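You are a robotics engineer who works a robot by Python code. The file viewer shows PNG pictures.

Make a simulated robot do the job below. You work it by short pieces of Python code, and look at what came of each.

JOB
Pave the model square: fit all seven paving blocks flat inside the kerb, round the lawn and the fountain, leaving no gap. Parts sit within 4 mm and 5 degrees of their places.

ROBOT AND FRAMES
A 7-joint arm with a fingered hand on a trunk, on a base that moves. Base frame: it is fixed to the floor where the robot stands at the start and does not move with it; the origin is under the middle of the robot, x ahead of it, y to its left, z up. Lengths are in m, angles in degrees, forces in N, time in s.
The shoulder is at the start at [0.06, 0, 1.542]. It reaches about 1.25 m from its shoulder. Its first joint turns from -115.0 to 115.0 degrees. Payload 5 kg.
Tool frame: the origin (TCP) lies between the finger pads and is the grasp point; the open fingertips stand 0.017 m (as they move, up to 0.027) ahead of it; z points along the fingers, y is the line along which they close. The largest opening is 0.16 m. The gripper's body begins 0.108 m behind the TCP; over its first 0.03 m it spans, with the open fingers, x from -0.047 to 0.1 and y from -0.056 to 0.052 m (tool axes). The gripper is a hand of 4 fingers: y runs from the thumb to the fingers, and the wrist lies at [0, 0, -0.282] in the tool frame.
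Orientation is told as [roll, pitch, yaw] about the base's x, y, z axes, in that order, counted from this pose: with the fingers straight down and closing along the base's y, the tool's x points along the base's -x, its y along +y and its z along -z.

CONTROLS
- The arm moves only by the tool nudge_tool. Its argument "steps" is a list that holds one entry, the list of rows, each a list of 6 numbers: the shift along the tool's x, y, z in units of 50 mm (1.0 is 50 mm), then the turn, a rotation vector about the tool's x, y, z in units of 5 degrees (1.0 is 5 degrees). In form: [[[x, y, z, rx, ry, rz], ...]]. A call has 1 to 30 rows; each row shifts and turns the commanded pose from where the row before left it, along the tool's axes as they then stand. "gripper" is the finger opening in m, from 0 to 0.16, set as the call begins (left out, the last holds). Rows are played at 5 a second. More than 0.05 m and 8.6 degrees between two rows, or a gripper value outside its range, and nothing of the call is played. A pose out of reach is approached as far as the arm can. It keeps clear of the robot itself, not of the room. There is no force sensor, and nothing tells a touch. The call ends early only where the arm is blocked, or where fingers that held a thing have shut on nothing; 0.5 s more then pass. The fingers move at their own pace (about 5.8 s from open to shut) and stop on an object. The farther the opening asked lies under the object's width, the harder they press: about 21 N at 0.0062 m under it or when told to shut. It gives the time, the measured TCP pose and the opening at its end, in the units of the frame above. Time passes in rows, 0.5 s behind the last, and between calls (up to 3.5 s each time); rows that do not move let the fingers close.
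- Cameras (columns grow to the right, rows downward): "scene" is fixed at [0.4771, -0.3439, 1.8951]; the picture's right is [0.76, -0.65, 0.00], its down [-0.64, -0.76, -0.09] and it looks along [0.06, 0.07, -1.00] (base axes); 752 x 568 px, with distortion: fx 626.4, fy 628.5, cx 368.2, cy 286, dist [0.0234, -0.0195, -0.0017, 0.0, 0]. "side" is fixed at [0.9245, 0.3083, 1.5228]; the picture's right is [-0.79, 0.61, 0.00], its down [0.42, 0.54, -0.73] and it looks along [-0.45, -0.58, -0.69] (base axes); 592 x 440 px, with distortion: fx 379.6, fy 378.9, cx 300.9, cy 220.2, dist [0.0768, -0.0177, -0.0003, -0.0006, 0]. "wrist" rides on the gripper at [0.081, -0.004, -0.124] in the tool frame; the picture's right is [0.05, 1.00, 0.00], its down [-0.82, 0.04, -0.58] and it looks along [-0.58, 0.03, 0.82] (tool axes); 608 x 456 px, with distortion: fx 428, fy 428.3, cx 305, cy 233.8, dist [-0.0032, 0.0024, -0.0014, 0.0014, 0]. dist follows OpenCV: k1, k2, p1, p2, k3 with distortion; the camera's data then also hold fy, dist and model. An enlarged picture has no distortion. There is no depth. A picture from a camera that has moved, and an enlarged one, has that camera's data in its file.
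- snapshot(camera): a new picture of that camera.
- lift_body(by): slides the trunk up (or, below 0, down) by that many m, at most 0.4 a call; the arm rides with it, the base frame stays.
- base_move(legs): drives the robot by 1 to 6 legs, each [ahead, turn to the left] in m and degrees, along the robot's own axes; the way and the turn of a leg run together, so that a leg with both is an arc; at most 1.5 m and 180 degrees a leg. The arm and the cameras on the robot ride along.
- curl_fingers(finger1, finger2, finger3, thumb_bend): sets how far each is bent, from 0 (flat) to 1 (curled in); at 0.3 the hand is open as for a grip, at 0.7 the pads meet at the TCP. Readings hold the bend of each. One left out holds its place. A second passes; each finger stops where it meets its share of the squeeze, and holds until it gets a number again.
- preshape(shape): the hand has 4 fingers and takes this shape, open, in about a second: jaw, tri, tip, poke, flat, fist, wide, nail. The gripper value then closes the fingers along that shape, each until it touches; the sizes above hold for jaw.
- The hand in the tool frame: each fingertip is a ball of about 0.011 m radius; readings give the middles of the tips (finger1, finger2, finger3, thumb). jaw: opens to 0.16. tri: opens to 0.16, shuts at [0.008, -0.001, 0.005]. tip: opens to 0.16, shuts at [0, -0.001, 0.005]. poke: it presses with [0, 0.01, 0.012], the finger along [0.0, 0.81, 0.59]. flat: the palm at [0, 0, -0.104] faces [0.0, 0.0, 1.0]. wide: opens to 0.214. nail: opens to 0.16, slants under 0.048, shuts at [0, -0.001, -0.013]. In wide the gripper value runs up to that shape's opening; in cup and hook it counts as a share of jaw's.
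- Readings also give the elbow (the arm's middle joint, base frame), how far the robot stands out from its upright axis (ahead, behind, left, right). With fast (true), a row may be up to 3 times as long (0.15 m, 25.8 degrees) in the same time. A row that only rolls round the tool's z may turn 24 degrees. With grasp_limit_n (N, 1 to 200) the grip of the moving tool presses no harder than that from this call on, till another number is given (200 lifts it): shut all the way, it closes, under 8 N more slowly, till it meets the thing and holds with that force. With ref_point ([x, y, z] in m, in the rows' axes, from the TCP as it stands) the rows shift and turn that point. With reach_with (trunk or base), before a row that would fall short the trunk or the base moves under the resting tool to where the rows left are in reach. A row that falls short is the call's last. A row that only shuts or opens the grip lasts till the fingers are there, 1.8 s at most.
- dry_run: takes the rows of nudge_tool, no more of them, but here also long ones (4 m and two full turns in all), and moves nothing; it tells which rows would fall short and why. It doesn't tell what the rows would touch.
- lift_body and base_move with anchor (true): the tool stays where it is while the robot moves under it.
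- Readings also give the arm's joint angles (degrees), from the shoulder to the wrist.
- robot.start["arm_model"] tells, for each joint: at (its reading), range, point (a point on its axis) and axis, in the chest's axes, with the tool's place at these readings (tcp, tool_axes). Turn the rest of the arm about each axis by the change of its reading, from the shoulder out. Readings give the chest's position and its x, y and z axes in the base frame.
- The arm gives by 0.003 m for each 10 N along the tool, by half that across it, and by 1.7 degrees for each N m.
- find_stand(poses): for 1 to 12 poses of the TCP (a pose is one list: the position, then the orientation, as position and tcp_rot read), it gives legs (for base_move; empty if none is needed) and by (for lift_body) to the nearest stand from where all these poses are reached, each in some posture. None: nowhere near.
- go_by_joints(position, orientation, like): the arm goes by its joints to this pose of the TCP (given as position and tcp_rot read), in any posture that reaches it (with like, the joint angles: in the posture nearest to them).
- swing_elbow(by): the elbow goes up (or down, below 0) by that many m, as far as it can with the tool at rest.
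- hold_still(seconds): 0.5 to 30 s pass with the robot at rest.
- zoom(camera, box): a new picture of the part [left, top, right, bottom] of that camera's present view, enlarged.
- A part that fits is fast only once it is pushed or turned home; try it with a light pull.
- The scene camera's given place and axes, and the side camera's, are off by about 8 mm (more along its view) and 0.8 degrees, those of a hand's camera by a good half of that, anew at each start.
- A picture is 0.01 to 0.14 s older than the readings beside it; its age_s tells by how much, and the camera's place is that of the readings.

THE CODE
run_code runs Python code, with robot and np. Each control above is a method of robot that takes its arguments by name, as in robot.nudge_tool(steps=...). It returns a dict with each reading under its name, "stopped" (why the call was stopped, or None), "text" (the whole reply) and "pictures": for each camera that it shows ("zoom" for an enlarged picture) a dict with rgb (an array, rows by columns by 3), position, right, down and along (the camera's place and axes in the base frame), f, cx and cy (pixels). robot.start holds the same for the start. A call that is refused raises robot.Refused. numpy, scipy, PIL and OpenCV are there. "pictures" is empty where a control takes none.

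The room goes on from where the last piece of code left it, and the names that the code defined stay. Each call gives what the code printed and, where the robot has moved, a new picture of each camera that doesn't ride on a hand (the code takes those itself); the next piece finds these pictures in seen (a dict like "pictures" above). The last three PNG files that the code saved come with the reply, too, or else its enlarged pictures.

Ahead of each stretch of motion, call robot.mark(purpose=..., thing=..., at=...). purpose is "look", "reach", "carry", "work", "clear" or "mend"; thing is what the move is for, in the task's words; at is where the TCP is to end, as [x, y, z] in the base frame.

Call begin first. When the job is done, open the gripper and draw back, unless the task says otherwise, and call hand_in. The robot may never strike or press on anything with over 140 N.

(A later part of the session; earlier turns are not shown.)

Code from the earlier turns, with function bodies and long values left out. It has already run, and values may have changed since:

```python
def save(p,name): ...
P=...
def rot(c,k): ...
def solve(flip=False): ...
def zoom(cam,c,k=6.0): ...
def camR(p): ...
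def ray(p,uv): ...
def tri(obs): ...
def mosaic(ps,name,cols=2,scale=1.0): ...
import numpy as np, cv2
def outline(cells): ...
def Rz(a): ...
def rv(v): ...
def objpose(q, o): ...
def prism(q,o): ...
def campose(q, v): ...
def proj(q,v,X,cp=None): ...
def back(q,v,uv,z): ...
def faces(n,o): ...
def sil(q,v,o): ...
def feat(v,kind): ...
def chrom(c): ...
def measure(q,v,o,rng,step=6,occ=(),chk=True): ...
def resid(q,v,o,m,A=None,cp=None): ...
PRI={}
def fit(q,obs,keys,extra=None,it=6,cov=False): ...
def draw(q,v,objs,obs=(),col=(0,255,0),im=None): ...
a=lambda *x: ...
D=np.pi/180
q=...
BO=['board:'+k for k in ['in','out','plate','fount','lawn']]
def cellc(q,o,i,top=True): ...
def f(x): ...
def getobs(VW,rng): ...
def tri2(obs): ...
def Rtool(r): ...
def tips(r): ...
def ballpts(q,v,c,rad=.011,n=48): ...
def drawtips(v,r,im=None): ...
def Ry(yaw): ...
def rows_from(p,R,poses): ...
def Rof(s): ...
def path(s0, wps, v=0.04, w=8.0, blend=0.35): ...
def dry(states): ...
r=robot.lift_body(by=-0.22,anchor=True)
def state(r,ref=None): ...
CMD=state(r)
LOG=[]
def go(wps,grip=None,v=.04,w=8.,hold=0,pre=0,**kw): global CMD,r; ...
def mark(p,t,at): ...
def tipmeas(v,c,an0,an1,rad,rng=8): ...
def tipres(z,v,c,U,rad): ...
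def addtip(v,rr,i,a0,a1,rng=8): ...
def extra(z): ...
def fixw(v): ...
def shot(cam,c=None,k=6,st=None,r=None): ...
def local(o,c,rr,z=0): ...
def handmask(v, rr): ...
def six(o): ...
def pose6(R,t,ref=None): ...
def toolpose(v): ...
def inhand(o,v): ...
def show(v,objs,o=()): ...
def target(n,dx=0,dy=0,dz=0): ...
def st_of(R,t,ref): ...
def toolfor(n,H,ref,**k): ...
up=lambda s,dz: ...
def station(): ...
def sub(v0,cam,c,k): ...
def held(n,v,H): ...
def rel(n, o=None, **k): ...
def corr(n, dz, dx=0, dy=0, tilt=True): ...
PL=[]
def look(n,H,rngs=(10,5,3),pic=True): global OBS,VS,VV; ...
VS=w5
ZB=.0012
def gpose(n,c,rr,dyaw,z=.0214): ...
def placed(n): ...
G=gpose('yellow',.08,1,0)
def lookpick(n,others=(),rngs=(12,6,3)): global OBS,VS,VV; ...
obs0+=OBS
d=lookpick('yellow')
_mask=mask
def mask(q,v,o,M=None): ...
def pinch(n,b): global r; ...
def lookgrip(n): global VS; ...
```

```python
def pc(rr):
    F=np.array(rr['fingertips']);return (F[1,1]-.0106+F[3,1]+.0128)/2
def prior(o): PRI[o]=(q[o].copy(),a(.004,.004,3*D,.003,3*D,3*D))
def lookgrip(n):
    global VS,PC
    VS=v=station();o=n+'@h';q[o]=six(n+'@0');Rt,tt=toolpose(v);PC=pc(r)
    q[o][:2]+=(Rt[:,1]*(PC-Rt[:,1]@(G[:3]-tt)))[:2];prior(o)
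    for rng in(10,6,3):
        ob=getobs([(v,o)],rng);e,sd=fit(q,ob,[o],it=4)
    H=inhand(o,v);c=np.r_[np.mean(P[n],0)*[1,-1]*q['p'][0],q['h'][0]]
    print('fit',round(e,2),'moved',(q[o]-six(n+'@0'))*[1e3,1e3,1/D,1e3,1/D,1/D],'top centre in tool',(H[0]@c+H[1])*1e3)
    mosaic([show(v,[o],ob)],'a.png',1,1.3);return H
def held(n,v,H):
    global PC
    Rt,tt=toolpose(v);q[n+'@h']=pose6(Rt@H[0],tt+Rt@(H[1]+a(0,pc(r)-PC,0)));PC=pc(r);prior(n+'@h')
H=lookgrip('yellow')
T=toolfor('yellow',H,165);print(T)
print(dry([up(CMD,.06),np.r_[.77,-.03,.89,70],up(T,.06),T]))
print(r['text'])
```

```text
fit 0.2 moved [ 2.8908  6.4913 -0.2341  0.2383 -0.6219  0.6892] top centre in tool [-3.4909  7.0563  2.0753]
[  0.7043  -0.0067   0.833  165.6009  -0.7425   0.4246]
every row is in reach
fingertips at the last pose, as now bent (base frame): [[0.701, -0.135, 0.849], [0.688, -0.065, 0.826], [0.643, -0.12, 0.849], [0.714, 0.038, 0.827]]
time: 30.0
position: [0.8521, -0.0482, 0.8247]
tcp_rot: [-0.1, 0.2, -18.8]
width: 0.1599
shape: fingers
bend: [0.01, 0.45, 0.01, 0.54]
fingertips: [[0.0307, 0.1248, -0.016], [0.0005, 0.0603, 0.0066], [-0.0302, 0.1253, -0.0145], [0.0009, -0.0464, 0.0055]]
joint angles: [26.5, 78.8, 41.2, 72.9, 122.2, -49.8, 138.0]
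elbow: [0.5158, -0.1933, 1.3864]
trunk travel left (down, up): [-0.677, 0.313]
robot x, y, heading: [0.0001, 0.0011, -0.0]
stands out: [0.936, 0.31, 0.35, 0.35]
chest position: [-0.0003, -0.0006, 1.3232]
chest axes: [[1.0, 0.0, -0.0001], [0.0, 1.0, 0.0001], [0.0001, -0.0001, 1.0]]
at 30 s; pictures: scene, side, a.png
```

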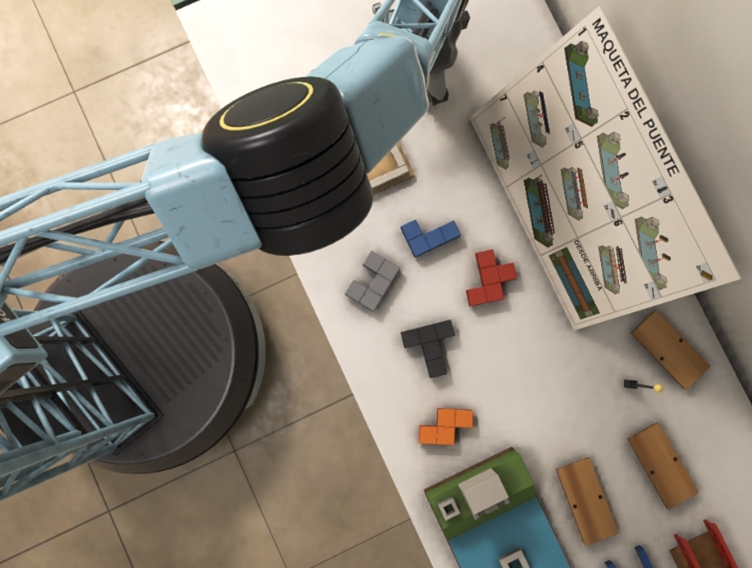

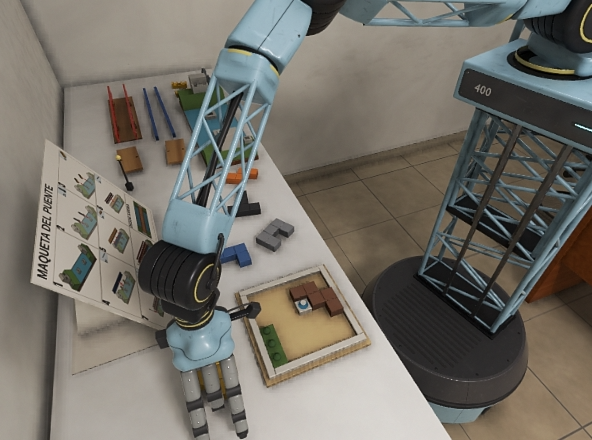

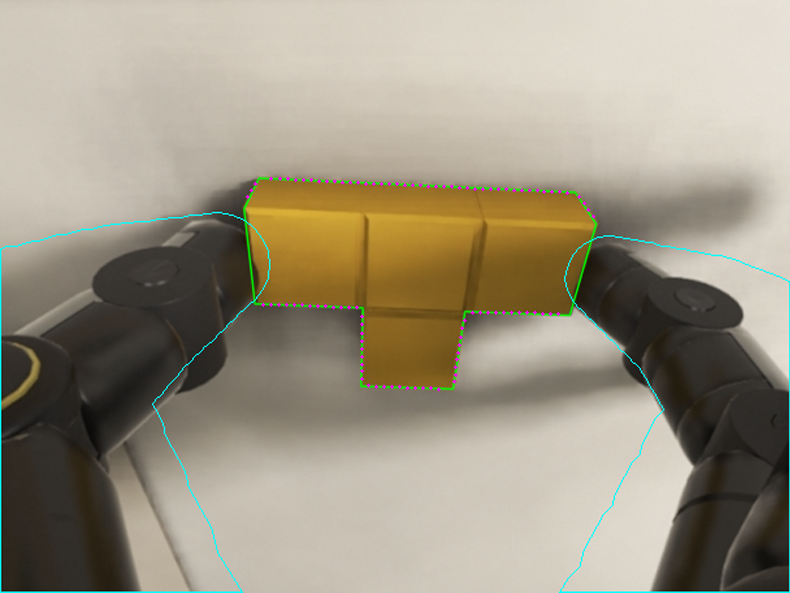

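```python
T[4:]=0
mark('carry','yellow paving block',T)
go([up(CMD,.055)+a(-.01,0,0,8,0,0),up(T,.05),up(T,.019)],v=a(.028,.04,.014),w=8.3,hold=1)
print(r['bend'],r['fingertips'])
H=look('yellow',H,rngs=(14,7,3))
```

```text
rows 28 t 36.0 stopped None 
 meas [  0.7018  -0.0069   0.8525 165.5     -0.025   -0.0968] err mm/deg [-2.48 -0.23  0.52 -0.1  -0.03 -0.1 ] 
 width 0.1583 tips [-0.0002, 0.0623, 0.0065] [0.0001, -0.0454, 0.0055] joints [40.7, 78.1, 55.4, 102.5, 95.6, -54.0, -19.2]
[0.01, 0.44, 0.01, 0.55] [[0.0307, 0.1248, -0.016], [-0.0002, 0.0623, 0.0065], [-0.0302, 0.1253, -0.0145], [0.0001, -0.0454, 0.0055]]
fit 0.28 station [ 0.3009 -2.9027 -0.3952  0.0535  0.1891  0.0594] true-cmd [-1.2394 -2.8991 -0.048 ] 
rel [ 0.0808 -4.4886 19.0579  1.18    0.7361 -0.2787] bend [0.01, 0.44, 0.01, 0.55]
at 36 s; pictures: scene, side, a.png
```

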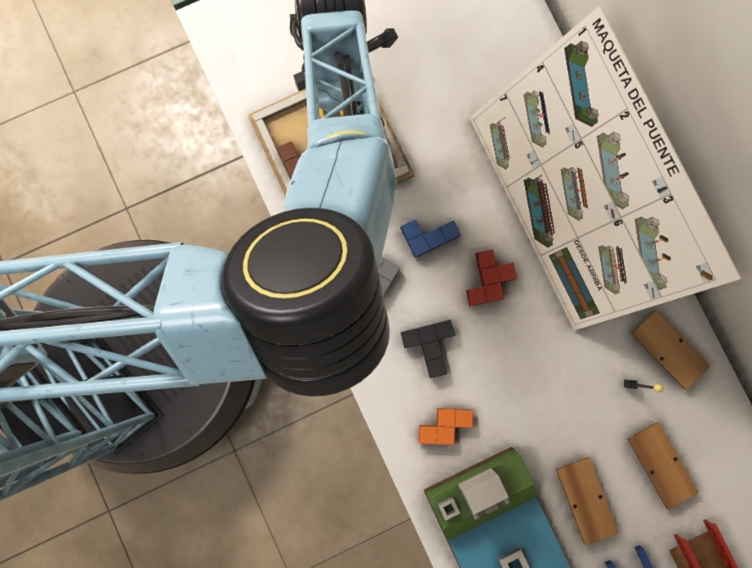

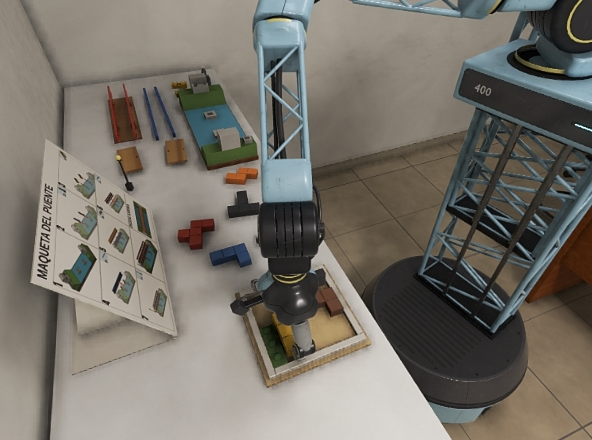

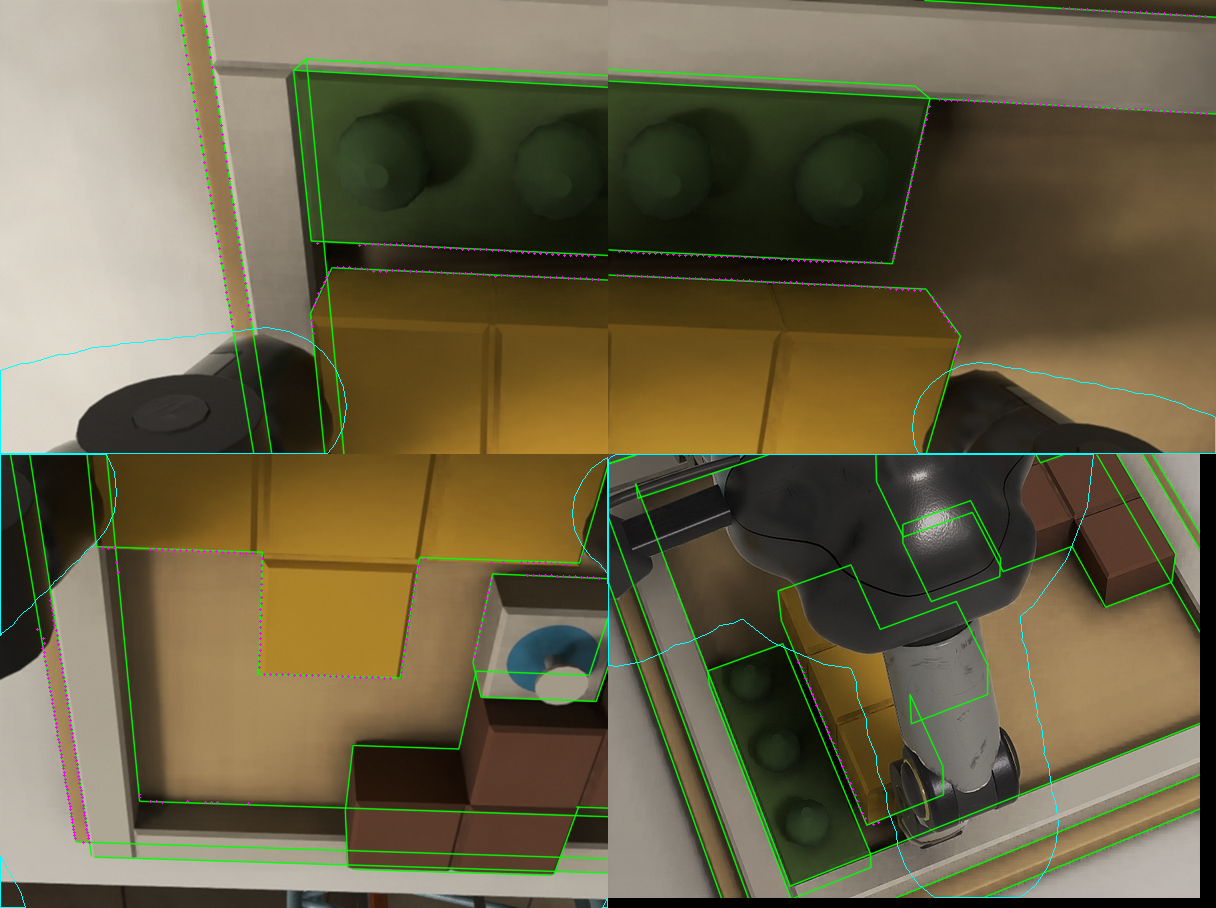

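```python
def regfit(ob,n=None):
    global obs0
    keys=[k for k in q if '@' not in k and not(k[0]=='s' and k[1:].isdigit())]
    al=obs0+ob
    keys+=sorted({o for v,o,m in al if '@' in o})+sorted({v['st'] for v,o,m in al if 'st' in v}|{'s1'})
    e,sd=fit(q,al,keys,extra,it=3);obs0=obs0+[x for x in ob if '@h' not in x[1]]
    for k in keys:
        if '@0' not in k: print(k,np.round(q[k]*1000,2),end='; ')
    print(e)
del PRI['yellow@h']
regfit(OBS);print(rel('yellow'),(toolpose(VS)[1]-CMD[:3])*1e3)
H=inhand('yellow@h',VS)
go([corr('yellow',.0142,dx=-.0002,dy=-.0003,tilt=False)],v=.004,hold=1)
H=look('yellow',H,rngs=(14,7,3))
```

```text
z0 [800.75]; p [29.91]; g [0.59]; h [20.78]; c [1.18]; ck [1.2]; tp [9.24]; hk [11.]; ai [90.29]; ao [103.92]; ap [111.63]; af [14.55]; fxy [-14.94 -14.95]; hf [13.74]; hl [11.39]; lxy [60.59  0.73]; scene [-6.24  5.95 -2.45 -3.94 13.52 -5.94]; side [-2.37  5.11 -2.59 -1.19  3.64 -6.68]; wrist [ 2.65  0.34  1.55  4.27 -3.4   3.37]; board [ 651.7   -45.95 -257.12]; rf [10.84]; rt [12.78]; yellow@h [ 697.76  -47.28 2880.03  828.46   22.64    5.5 ]; s0 [-0.06  0.39  0.21  0.55 -0.15 -0.61]; s1 [ 0.54 -0.54  0.48 -1.01  0.02  1.56]; s10 [-0.92  0.2  -1.35  0.21  0.06 -0.41]; s14 [ 0.23 -1.92 -0.14  1.02  2.26  1.11]; s2 [ 0.09 -0.56 -0.42 -0.51  0.34 -0.67]; s3 [-0.37  0.59  0.47  0.19  0.17 -0.17]; s5 [ 0.49 -0.84  0.46 -0.65  1.74 -0.09]; s6 [-0.47 -0.65 -0.31  1.41  1.19 -1.08]; 0.20296818354630802
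[ 0.1473 -4.4976 19.1693  1.1731  0.6371 -0.2547] [-1.3072 -1.9132  0.2067]
rows 5 t 37.1 stopped None 
 meas [  0.7043  -0.0028   0.8457 165.9      0.097   -0.0244] err mm/deg [-0.68 -0.3  -1.31  0.04  0.1  -0.02] 
 width 0.1583 tips [-0.0002, 0.0623, 0.0065] [0.0001, -0.0454, 0.0055] joints [40.0, 78.7, 55.1, 101.9, 95.3, -53.8, -19.4]
fit 0.24 station [ 0.8487 -1.6693 -0.2993  0.0398  0.2005  0.0212] true-cmd [ 0.0194 -1.7645 -1.3611] 
rel [ 1.0864  0.0054 12.6431  0.408   0.4459  0.4406] bend [0.01, 0.44, 0.01, 0.55]
at 37 s; pictures: scene, side, a.png
```

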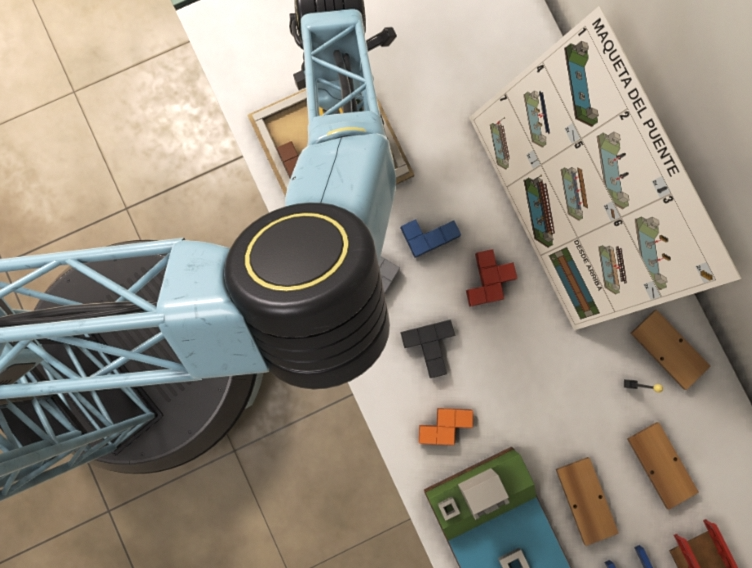

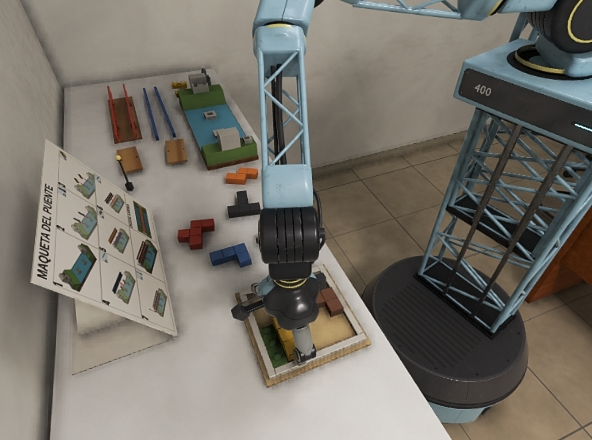

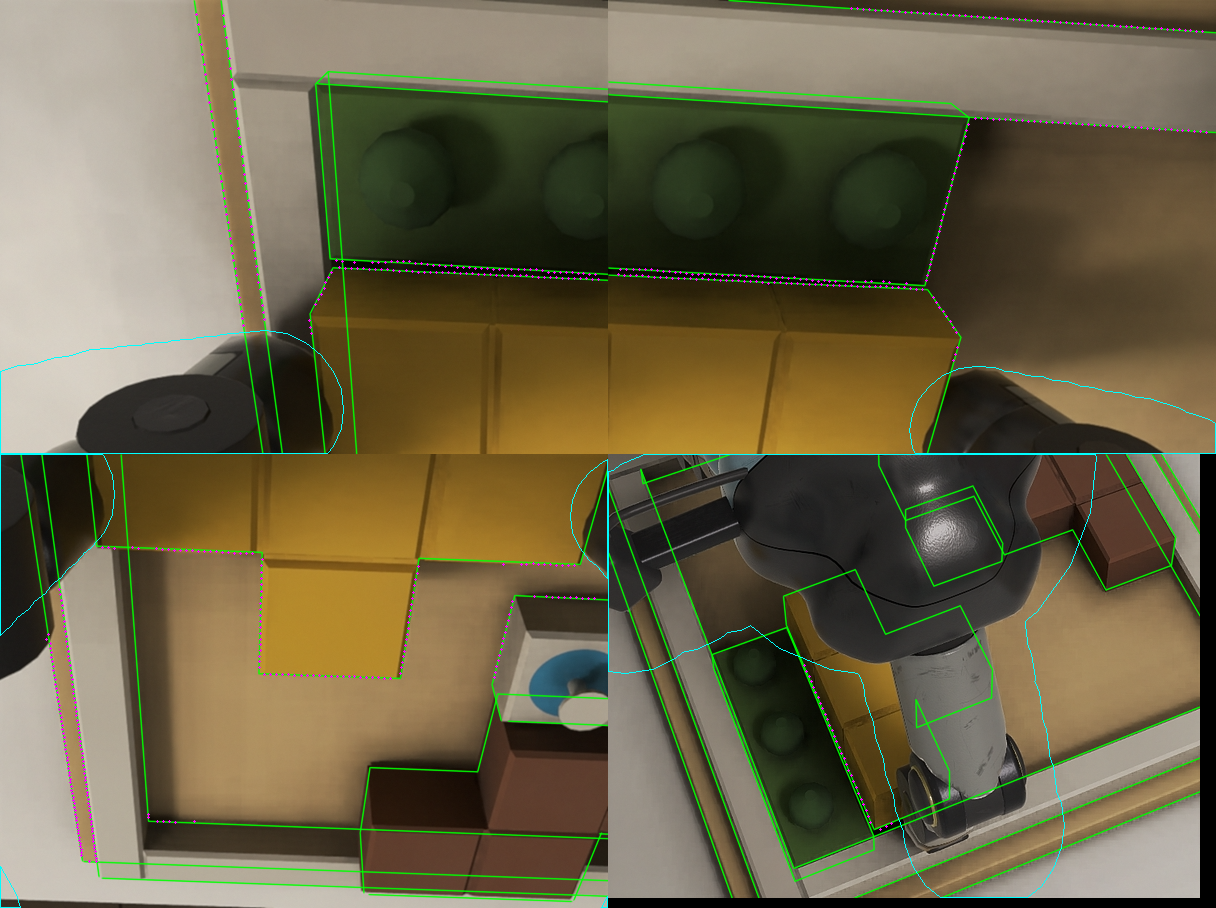

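```python
go([corr('yellow',.007,dx=.0003,dy=.0002,tilt=False)],v=.003,hold=1)
H=look('yellow',H,rngs=(10,5,3))
def tipz():
    Rt,tt=toolpose(VS);F=np.array(r['fingertips']);return [((tt+Rt@F[i])[2]-rad-q['z0'][0]-q['tp'][0])*1e3 for i,rad in((1,.0108),(3,.0128))]
print(tipz())
```

```text
rows 5 t 38.2 stopped None 
 meas [  0.7032  -0.0016   0.8409 165.4      0.0968  -0.0252] err mm/deg [-1.13  0.54 -0.47 -0.02  0.1  -0.03] 
 width 0.1583 tips [-0.0002, 0.0623, 0.0065] [0.0001, -0.0454, 0.0055] joints [39.8, 79.1, 54.7, 101.7, 95.0, -53.5, -18.7]
fit 0.22 station [ 0.713  -1.514  -0.7375  0.035   0.106  -0.0247] true-cmd [-0.1454 -1.2545 -1.1977] 
rel [ 0.0724  0.6647  7.4407  0.3699 -0.027   0.0269] bend [0.01, 0.44, 0.01, 0.55]
[np.float64(12.785912186965634), np.float64(11.95572607363389)]
at 38 s; pictures: scene, side, a.png
```

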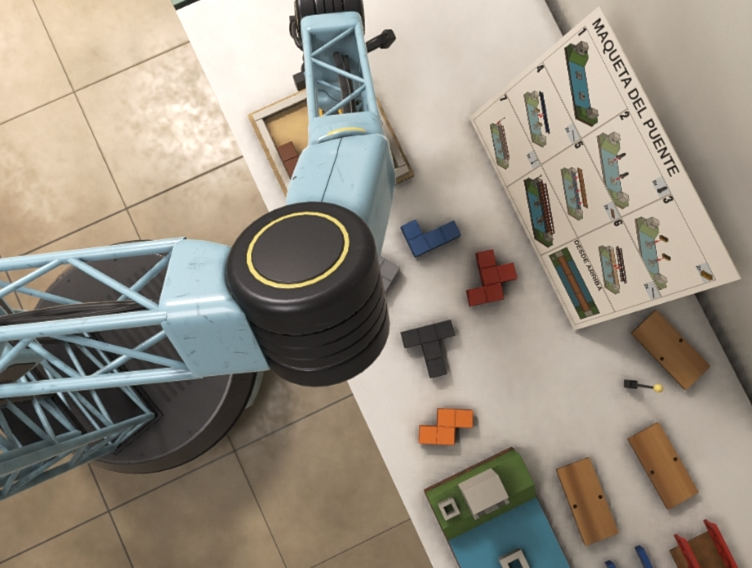

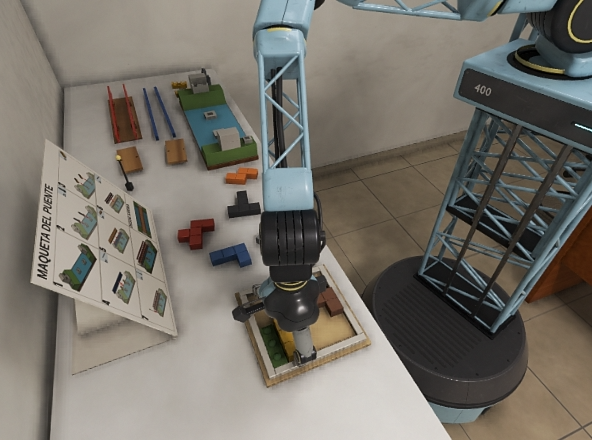

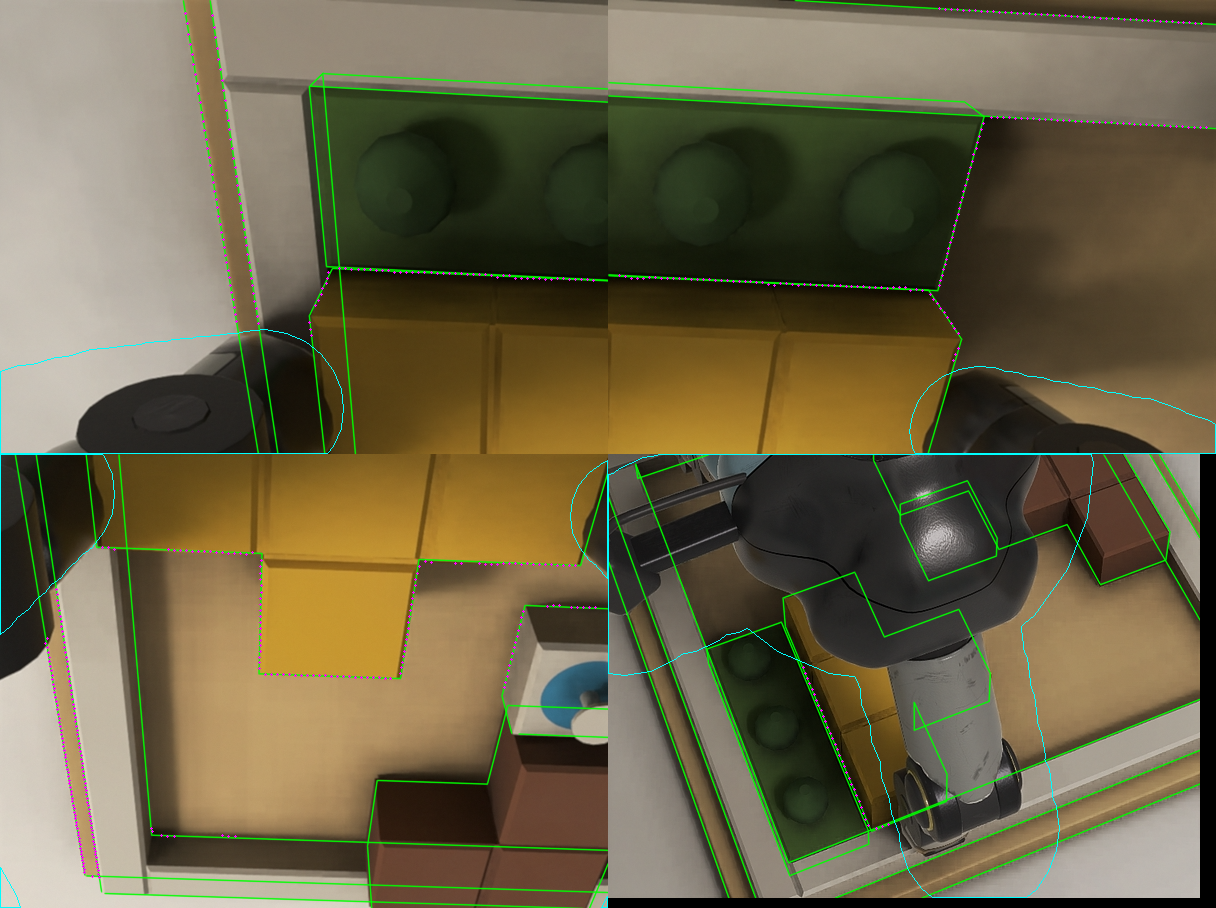

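```python
def bf(y): return .3+(.0904-y)/.199
def bt(y): return .3+(y+.0937)/.203
def release(n,df=.0055,dt=.0055):
    global r
    F=np.array(r['fingertips']);mark('clear',n+' paving block',up(CMD,.045))
    r=robot.curl_fingers(finger2=float(bf(F[1,1]+df)),thumb_bend=float(bt(F[3,1]-dt)));print(r['time'],r['stopped'],r['bend'],r['fingertips'])
    F=np.array(r['fingertips']);return F[1,1]-F[3,1]-.0234
def lookplaced(n,rngs=(12,6,3)):
    global VS,OBS,VV
    if n and n+'@p' not in PL: placed(n)
    VS=v=station()
    VV=vs=[v,sub(v,'wrist',(170,115),2),sub(v,'wrist',(440,115),2),sub(v,'wrist',(305,300),2),sub(v,'side',(303,326),4.5)]
    for x in vs: x['occ']=list(PL)
    for o in PL: PRI[o]=(np.r_[q[o][:3],q['z0'][0]+q['tp'][0]+ZB,0,0],a(.002,.002,2*D,.002,2*D,2*D))
    for rng in rngs:
        OBS=getobs([(x,b) for x in vs[1:4] for b in BO]+[(x,o) for x in vs[1:4] for o in PL],rng)+getobs([(vs[4],o) for o in PL],min(rng,5))
        e,sd=fit(q,OBS,PL+[v['st']],it=3)
    print('fit',round(e,2),'true-cmd',(toolpose(v)[1]-CMD[:3])*1e3)
    for o in PL: print(o,np.round(rel(o[:-2],o),2))
    mosaic([show(x,BO+PL,OBS) for x in vs[1:]],'a.png')
w=release('yellow');print(w)
assert w>.091
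go([up(CMD,.045)],v=.025)
lookplaced('yellow')
```

```text
39.5 None [0.01, 0.41, 0.01, 0.51] [[0.0307, 0.1248, -0.016], [0.0005, 0.0685, 0.0075], [-0.0302, 0.1253, -0.0145], [0.0001, -0.0504, 0.004]]
0.0955
rows 4 t 40.8 stopped None 
 meas [  0.7041  -0.0027   0.8862 165.4      0.       0.    ] err mm/deg [-0.23 -0.56 -0.17 -0.02  0.    0.  ] 
 width 0.1642 tips [-0.0005, 0.0676, 0.007] [0.0001, -0.0504, 0.004] joints [41.4, 76.0, 57.7, 103.7, 97.7, -55.9, -19.5]
fit 0.24 true-cmd [-0.0169 -1.097  -0.5511]
brown@p [-0.37 -0.88  1.12  0.1  -0.47 -0.03]
yellow@p [-0.27  0.62  1.64  0.15 -0.96  0.19]
at 41 s; pictures: scene, side, a.png
```

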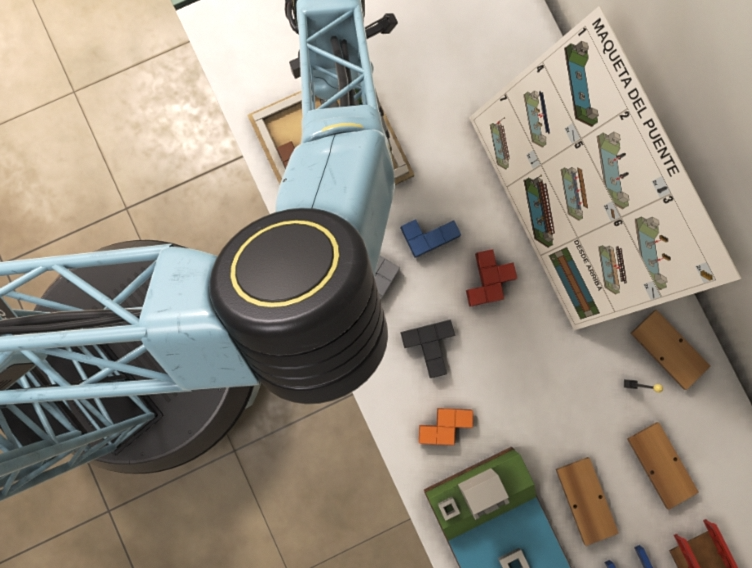

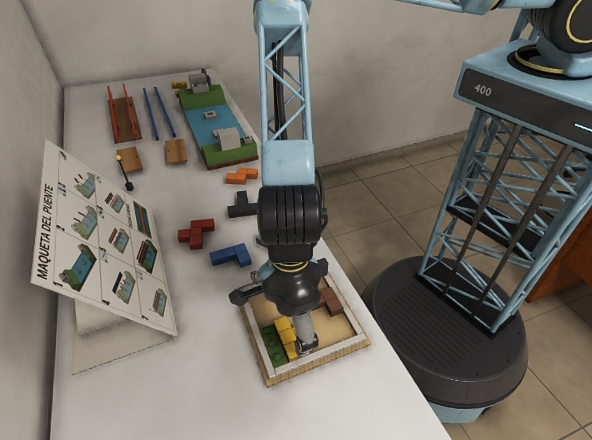

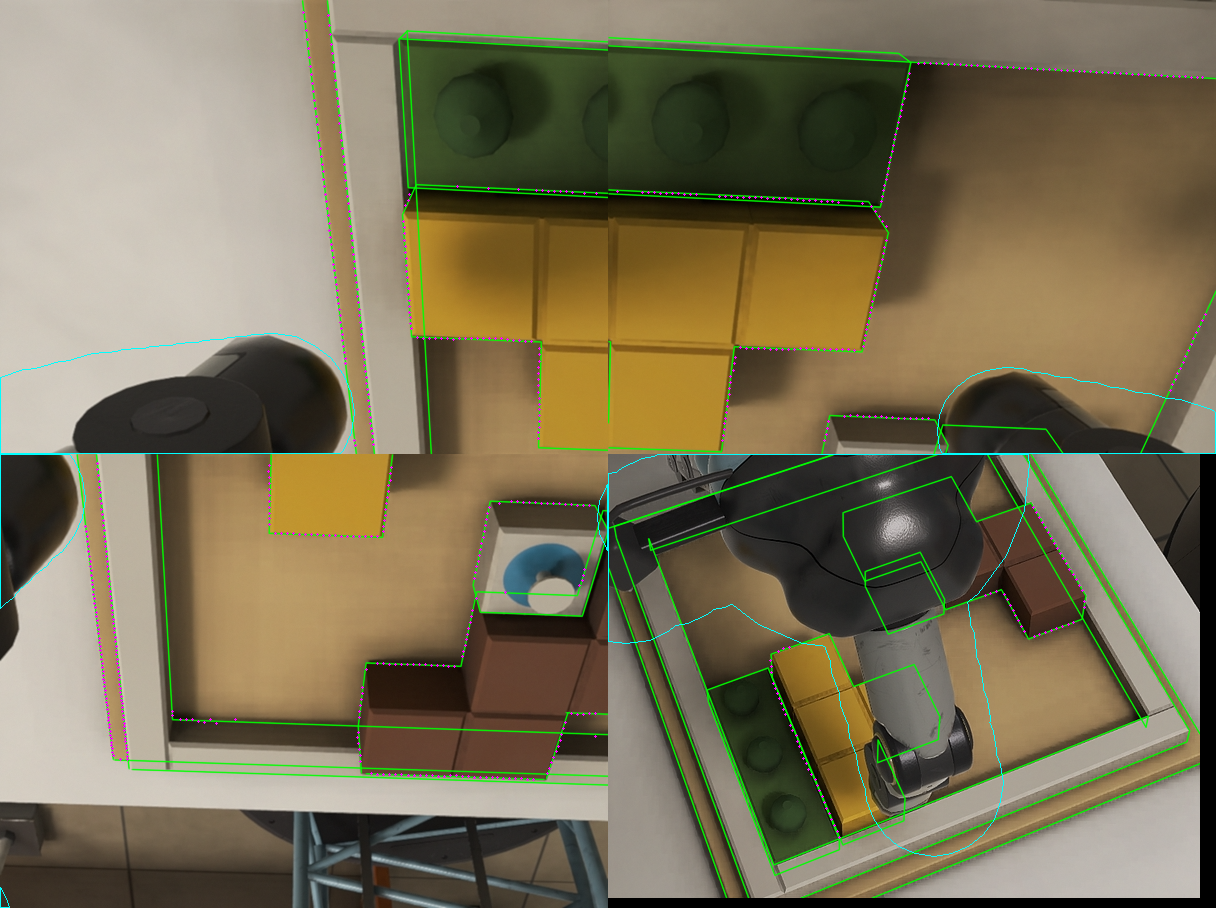

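```python
G=gpose('blue',1,.88,90)
mark('reach','blue paving block',G)
go([up(CMD,.015)+a(0,-.04,0,-12,0,0),up(G,.075),up(G,.045)],grip=.101,v=a(.04,.04,.018))
print(r['shape'],r['bend'],r['fingertips'])
d=lookpick('blue',['red@0'])
```

```text
rows 15 t 44.1 stopped None 
 meas [ 0.6847 -0.2847  0.8659 75.4     0.0968 -0.0252] err mm/deg [ 0.33  3.53 -1.25  0.12  0.1  -0.03] 
 width 0.1004 tips [0.0003, 0.0619, 0.0072] [-0.0001, -0.0628, 0.0041] joints [58.7, 73.3, 49.3, 95.9, 107.1, -49.3, 39.2]
tip [0.01, 0.44, 0.01, 0.46] [[0.0307, 0.1248, -0.016], [0.0003, 0.0619, 0.0072], [-0.0302, 0.1253, -0.0145], [-0.0001, -0.0628, 0.0041]]
fit 0.2 true-cmd [-0.9005  0.6076 -0.216 ] [-0.0106  0.0108 -0.0198]
at 44 s; pictures: scene, side, a.png
```

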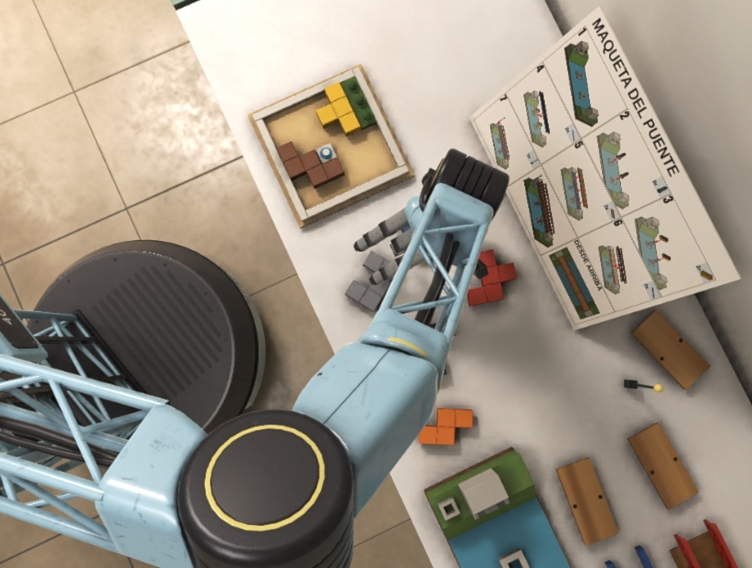

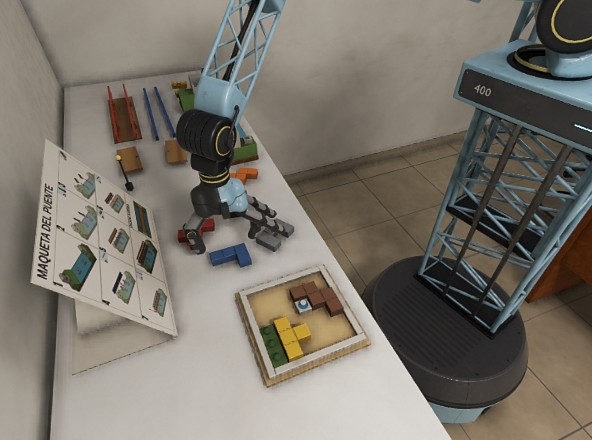

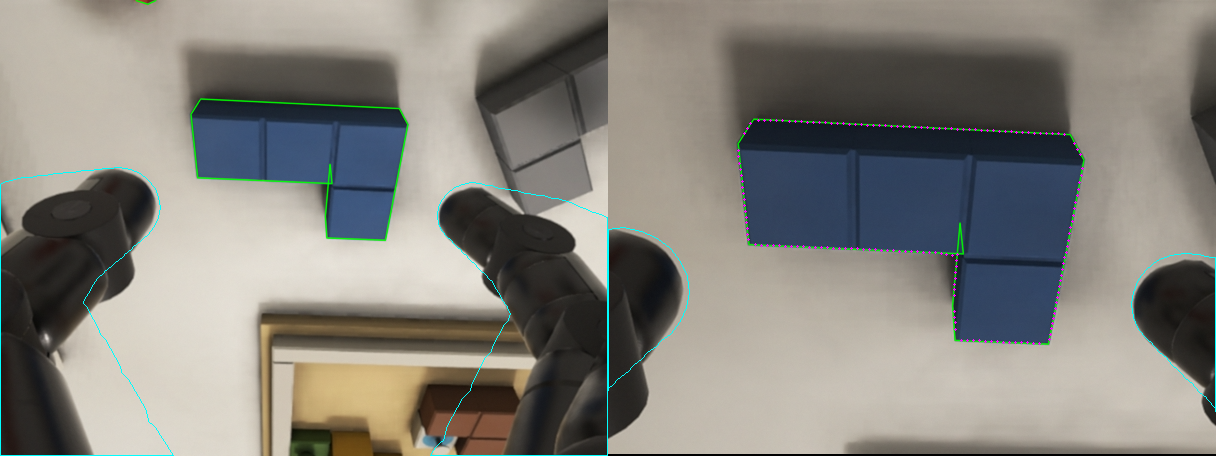

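```python
obs0+=OBS
def descend(n,d):
    go([G-np.r_[.4*d,0,0,0]],v=.016)
    lookpick(n);e=(toolpose(VS)[1]-G[:3])*1e3;print('to grasp',e,'in tool',Rof(G).T@e);return e
def pinch(n,cells):
    global r
    w=cells*q['p'][0]-2*q['g'][0];Rt,tt=toolpose(VS);c=Rt[:,1]@(G[:3]-tt)
    r=robot.curl_fingers(finger2=float(bf(c+w/2+.0106)+.07),thumb_bend=float(bt(c-w/2-.0128)+.025));print(r['time'],r['stopped'],r['bend'],r['fingertips'])
    F=np.array(r['fingertips']);print('squeeze mm',(w-(F[1,1]-F[3,1]-.0234))*1e3)
    return lookgrip(n)
G=gpose('blue',1,.88,90,.0226)
e=descend('blue',d)
assert abs(e[2])<1.3
H=pinch('blue',3)
```

```text
rows 5 t 45.4 stopped None 
 meas [ 0.6838 -0.2876  0.8213 75.4     0.0968 -0.0252] err mm/deg [-0.93  0.87 -2.13  0.12  0.1  -0.03] 
 width 0.1004 tips [0.0003, 0.0619, 0.0072] [-0.0001, -0.0628, 0.0041] joints [57.3, 76.6, 46.9, 93.7, 104.8, -47.2, 39.9]
fit 0.22 true-cmd [-1.9866 -0.23   -1.4911] [ 0.0134  0.009  -0.0124]
to grasp [-1.6264 -0.4731 -1.4047] in tool [0.8709 1.4527 1.4047]
Traceback (most recent call last):
  File "code33", line 14, in <module>
    assert abs(e[2])<1.3
           ^^^^^^^^^^^^^
AssertionError
at 45 s; pictures: scene, side, a.png
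```

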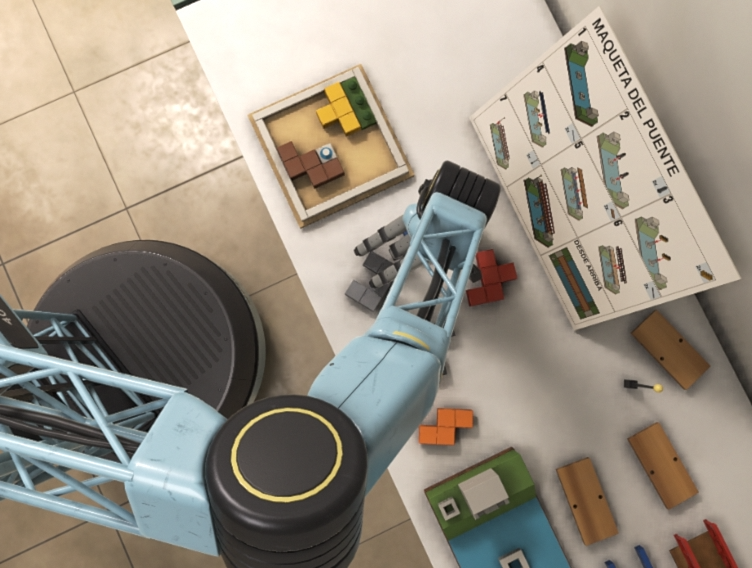

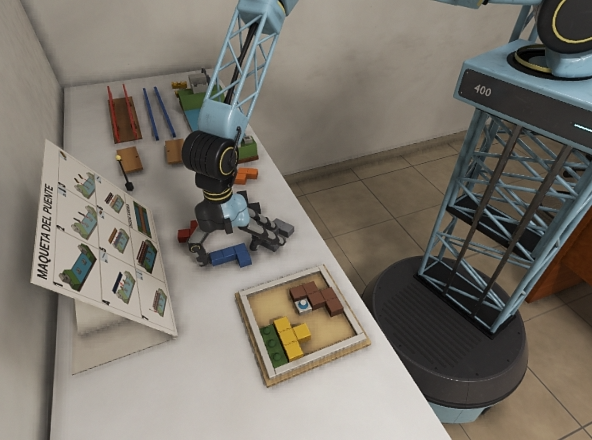

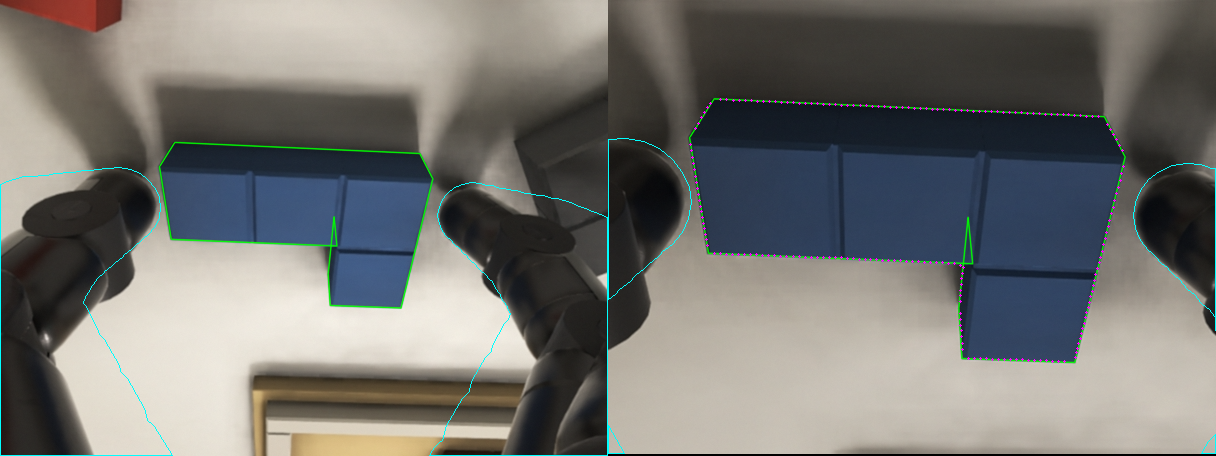

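```python
H=pinch('blue',3)
```

```text
46.6 None [0.01, 0.48, 0.01, 0.5] [[0.0307, 0.1248, -0.016], [0.0003, 0.0543, 0.0061], [-0.0302, 0.1253, -0.0145], [-0.0001, -0.0529, 0.0041]]
squeeze mm 4.76214572635611
fit 0.18 moved [-0.7741  1.3828  0.2129 -0.223  -0.4965  0.3253] top centre in tool [-5.1665  8.033   0.5554]
at 47 s; pictures: scene, side, a.png
```

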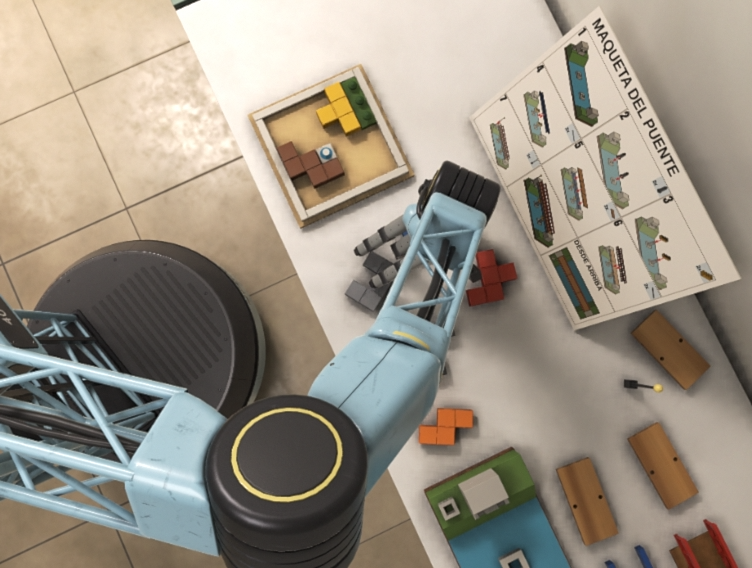

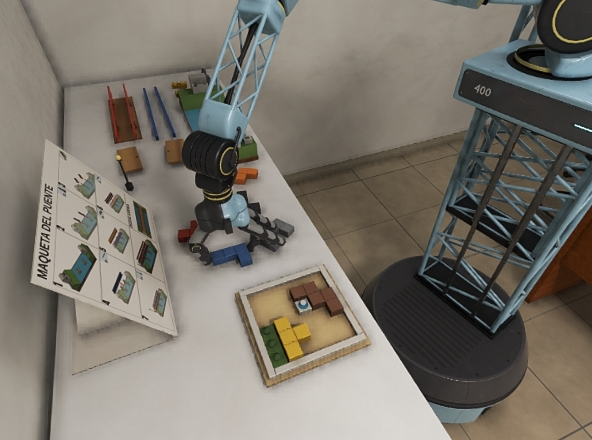

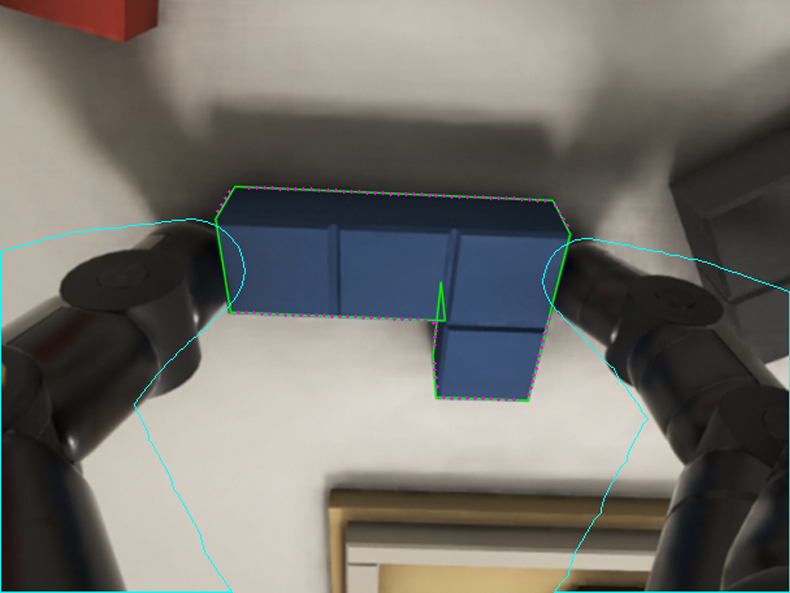

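```python
def carry(n,ref,hz,dx=0,dy=0,lift=.06,via=(),pre=None):
    global H,T
    T=toolfor(n,H,ref,dx=dx,dy=dy);T[4:]=0;T[:3]+=a(.0005,.0005,0)
    mark('carry',n+' paving block',T)
    go([up(CMD,lift) if pre is None else pre]+list(via)+[up(T,hz+.028),up(T,hz)],v=np.r_[.028,[.04]*(len(via)+1),.011],w=8.3,hold=1)
    H=look(n,H,rngs=(14,7,3))
carry('blue',75,.028,dx=-.0005,dy=-.0008)
```

```text
rows 13 t 49.3 stopped None 
 meas [ 0.5862 -0.1027  0.8576 75.4002  0.1472  0.1683] err mm/deg [-3.99  2.25 -1.7   0.35  0.15  0.17] 
 width 0.1652 tips [0.0007, 0.0544, 0.0067] [-0.0003, -0.0521, 0.0043] joints [49.9, 67.6, 45.6, 118.4, 92.7, -41.3, 72.6]
fit 0.26 station [-1.2881 -1.0473 -0.5198  0.0105  0.1467  0.0561] true-cmd [-3.9936 -0.056  -1.5237] 
rel [-5.6491 -2.0982 26.753  -0.2333 -0.8176  0.0545] bend [0.01, 0.47, 0.01, 0.51]
at 49 s; pictures: scene, side, a.png
```

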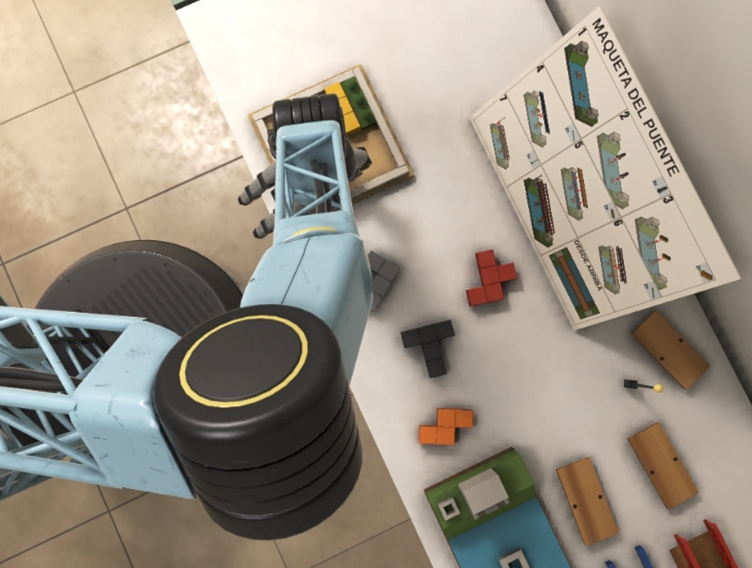

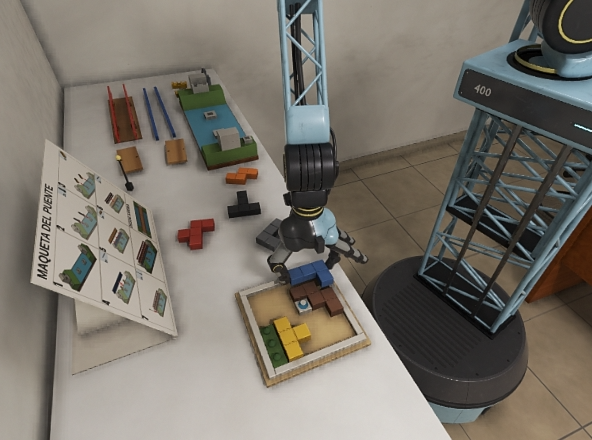

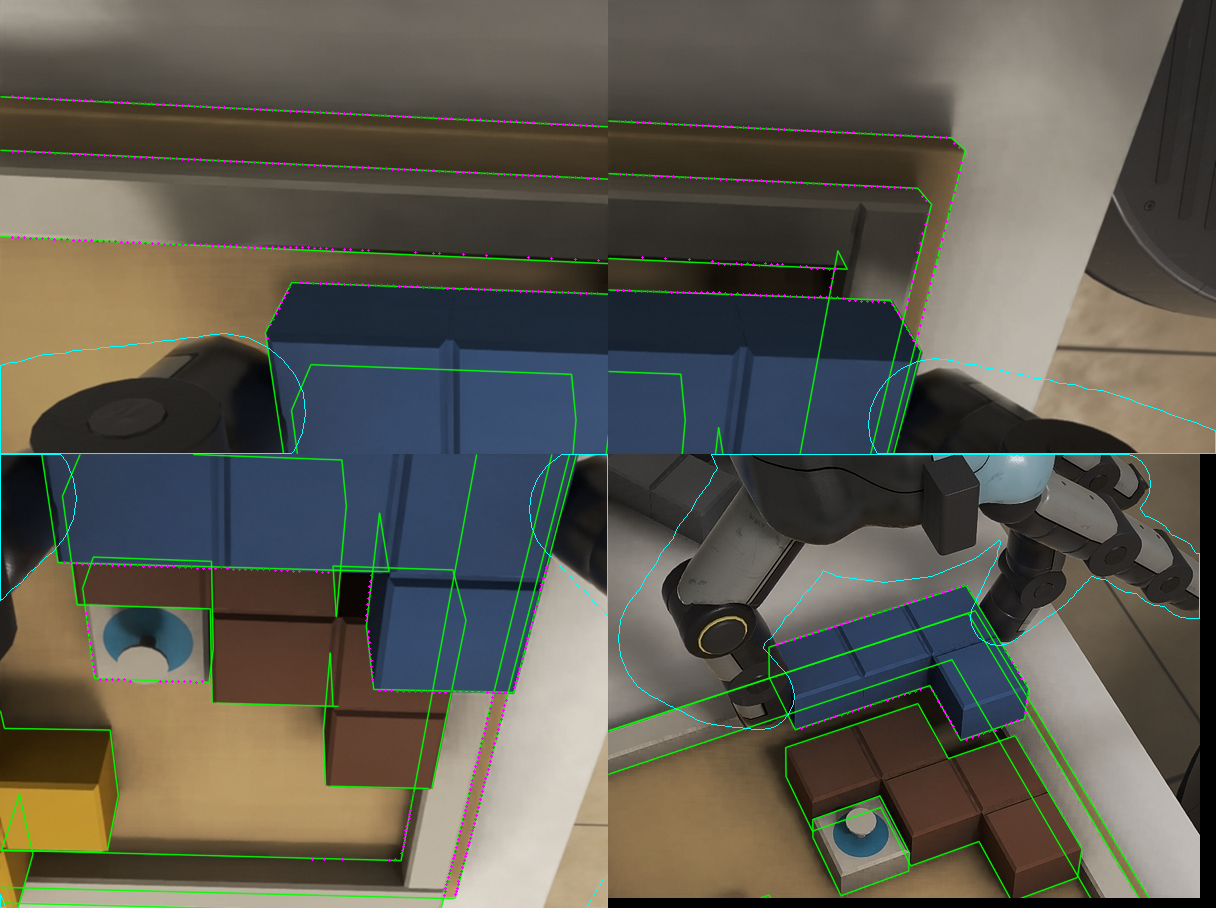

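```python
print(VS['pos_given'],r['chest position'],r['chest axes'])
H=look('blue',H,rngs=(14,7,3),pic=False);print(VS['pos_given'])
for c,rr in LOG: print(rr['time'],np.round((state(rr,c[3])-c)*[1e3,1e3,1e3,1,1,1],2),rr['chest position'])
```

```text
[ 0.5696 -0.1845  0.9821] [0.0, -0.0001, 1.3209] [[1.0, 0.0, -0.0001], [0.0, 1.0, 0.0001], [0.0001, -0.0001, 1.0]]
fit 0.25 station [-1.2562 -1.0683 -0.4751  0.0177  0.1619  0.057 ] true-cmd [-3.9617 -0.077  -1.479 ] 
rel [-5.6447 -2.0646 26.7227 -0.1565 -0.8272  0.0429] bend [0.01, 0.47, 0.01, 0.51]
[ 0.5696 -0.1845  0.9821]
9.3 [-1.41 -0.76  0.1  -0.1   0.33  0.15] [0.0006, 0.0001, 1.3239]
10.7 [ 0.14 -0.78 -1.89  0.06  0.23 -0.2 ] [0.0004, 0.0001, 1.3238]
12.7 [ 0.54  0.92 -0.09  0.06  0.23 -0.2 ] [0.0006, 0.0, 1.3238]
18.5 [ 0.15  0.15  1.13  0.29 -0.08  0.25] [0.0021, 0.0003, 1.3216]
19.3 [-0.53  0.71  0.06  0.2  -0.08  0.25] [0.0017, 0.0002, 1.3216]
19.9 [-0.1  -0.44  0.07 -0.02 -0.08  0.25] [0.0019, 0.0002, 1.3216]
21.9 [-0.81  1.01  0.3   0.08 -0.11  0.16] [0.0017, 0.0001, 1.3217]
24.1 [-2.11  1.01 -0.6   0.08 -0.13  0.06] [0.0016, 0.0002, 1.3216]
25.3 [ 0.39  1.21  0.5  -0.02  0.04 -0.09] [0.0018, 0.0002, 1.3216]
27.4 [-1.92  3.05 -0.86  0.25  0.03  0.41] [-0.0003, -0.0006, 1.3232]
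28.9 [ 0.    1.56  0.52  0.25 -0.03  0.22] [-0.0003, -0.0006, 1.3232]
36.0 [-2.48 -0.23  0.52 -0.1  -0.03 -0.1 ] [-0.0001, -0.0005, 1.3234]
37.1 [-0.68 -0.3  -1.31  0.04  0.1  -0.02] [-0.0001, -0.0006, 1.3234]
38.2 [-1.13  0.54 -0.47 -0.02  0.1  -0.03] [-0.0002, -0.0006, 1.3234]
40.8 [-0.23 -0.56 -0.17 -0.02  0.    0.  ] [-0.0003, -0.0005, 1.3234]
44.1 [ 0.33  3.53 -1.25  0.12  0.1  -0.03] [0.0, -0.0002, 1.3209]
45.4 [-0.93  0.87 -2.13  0.12  0.1  -0.03] [-0.0001, -0.0002, 1.3209]
49.3 [-3.99  2.25 -1.7   0.35  0.15  0.17] [0.0, -0.0001, 1.3209]
at 49 s; pictures: 173_zoom.png, 174_zoom.png, 175_zoom.png
```

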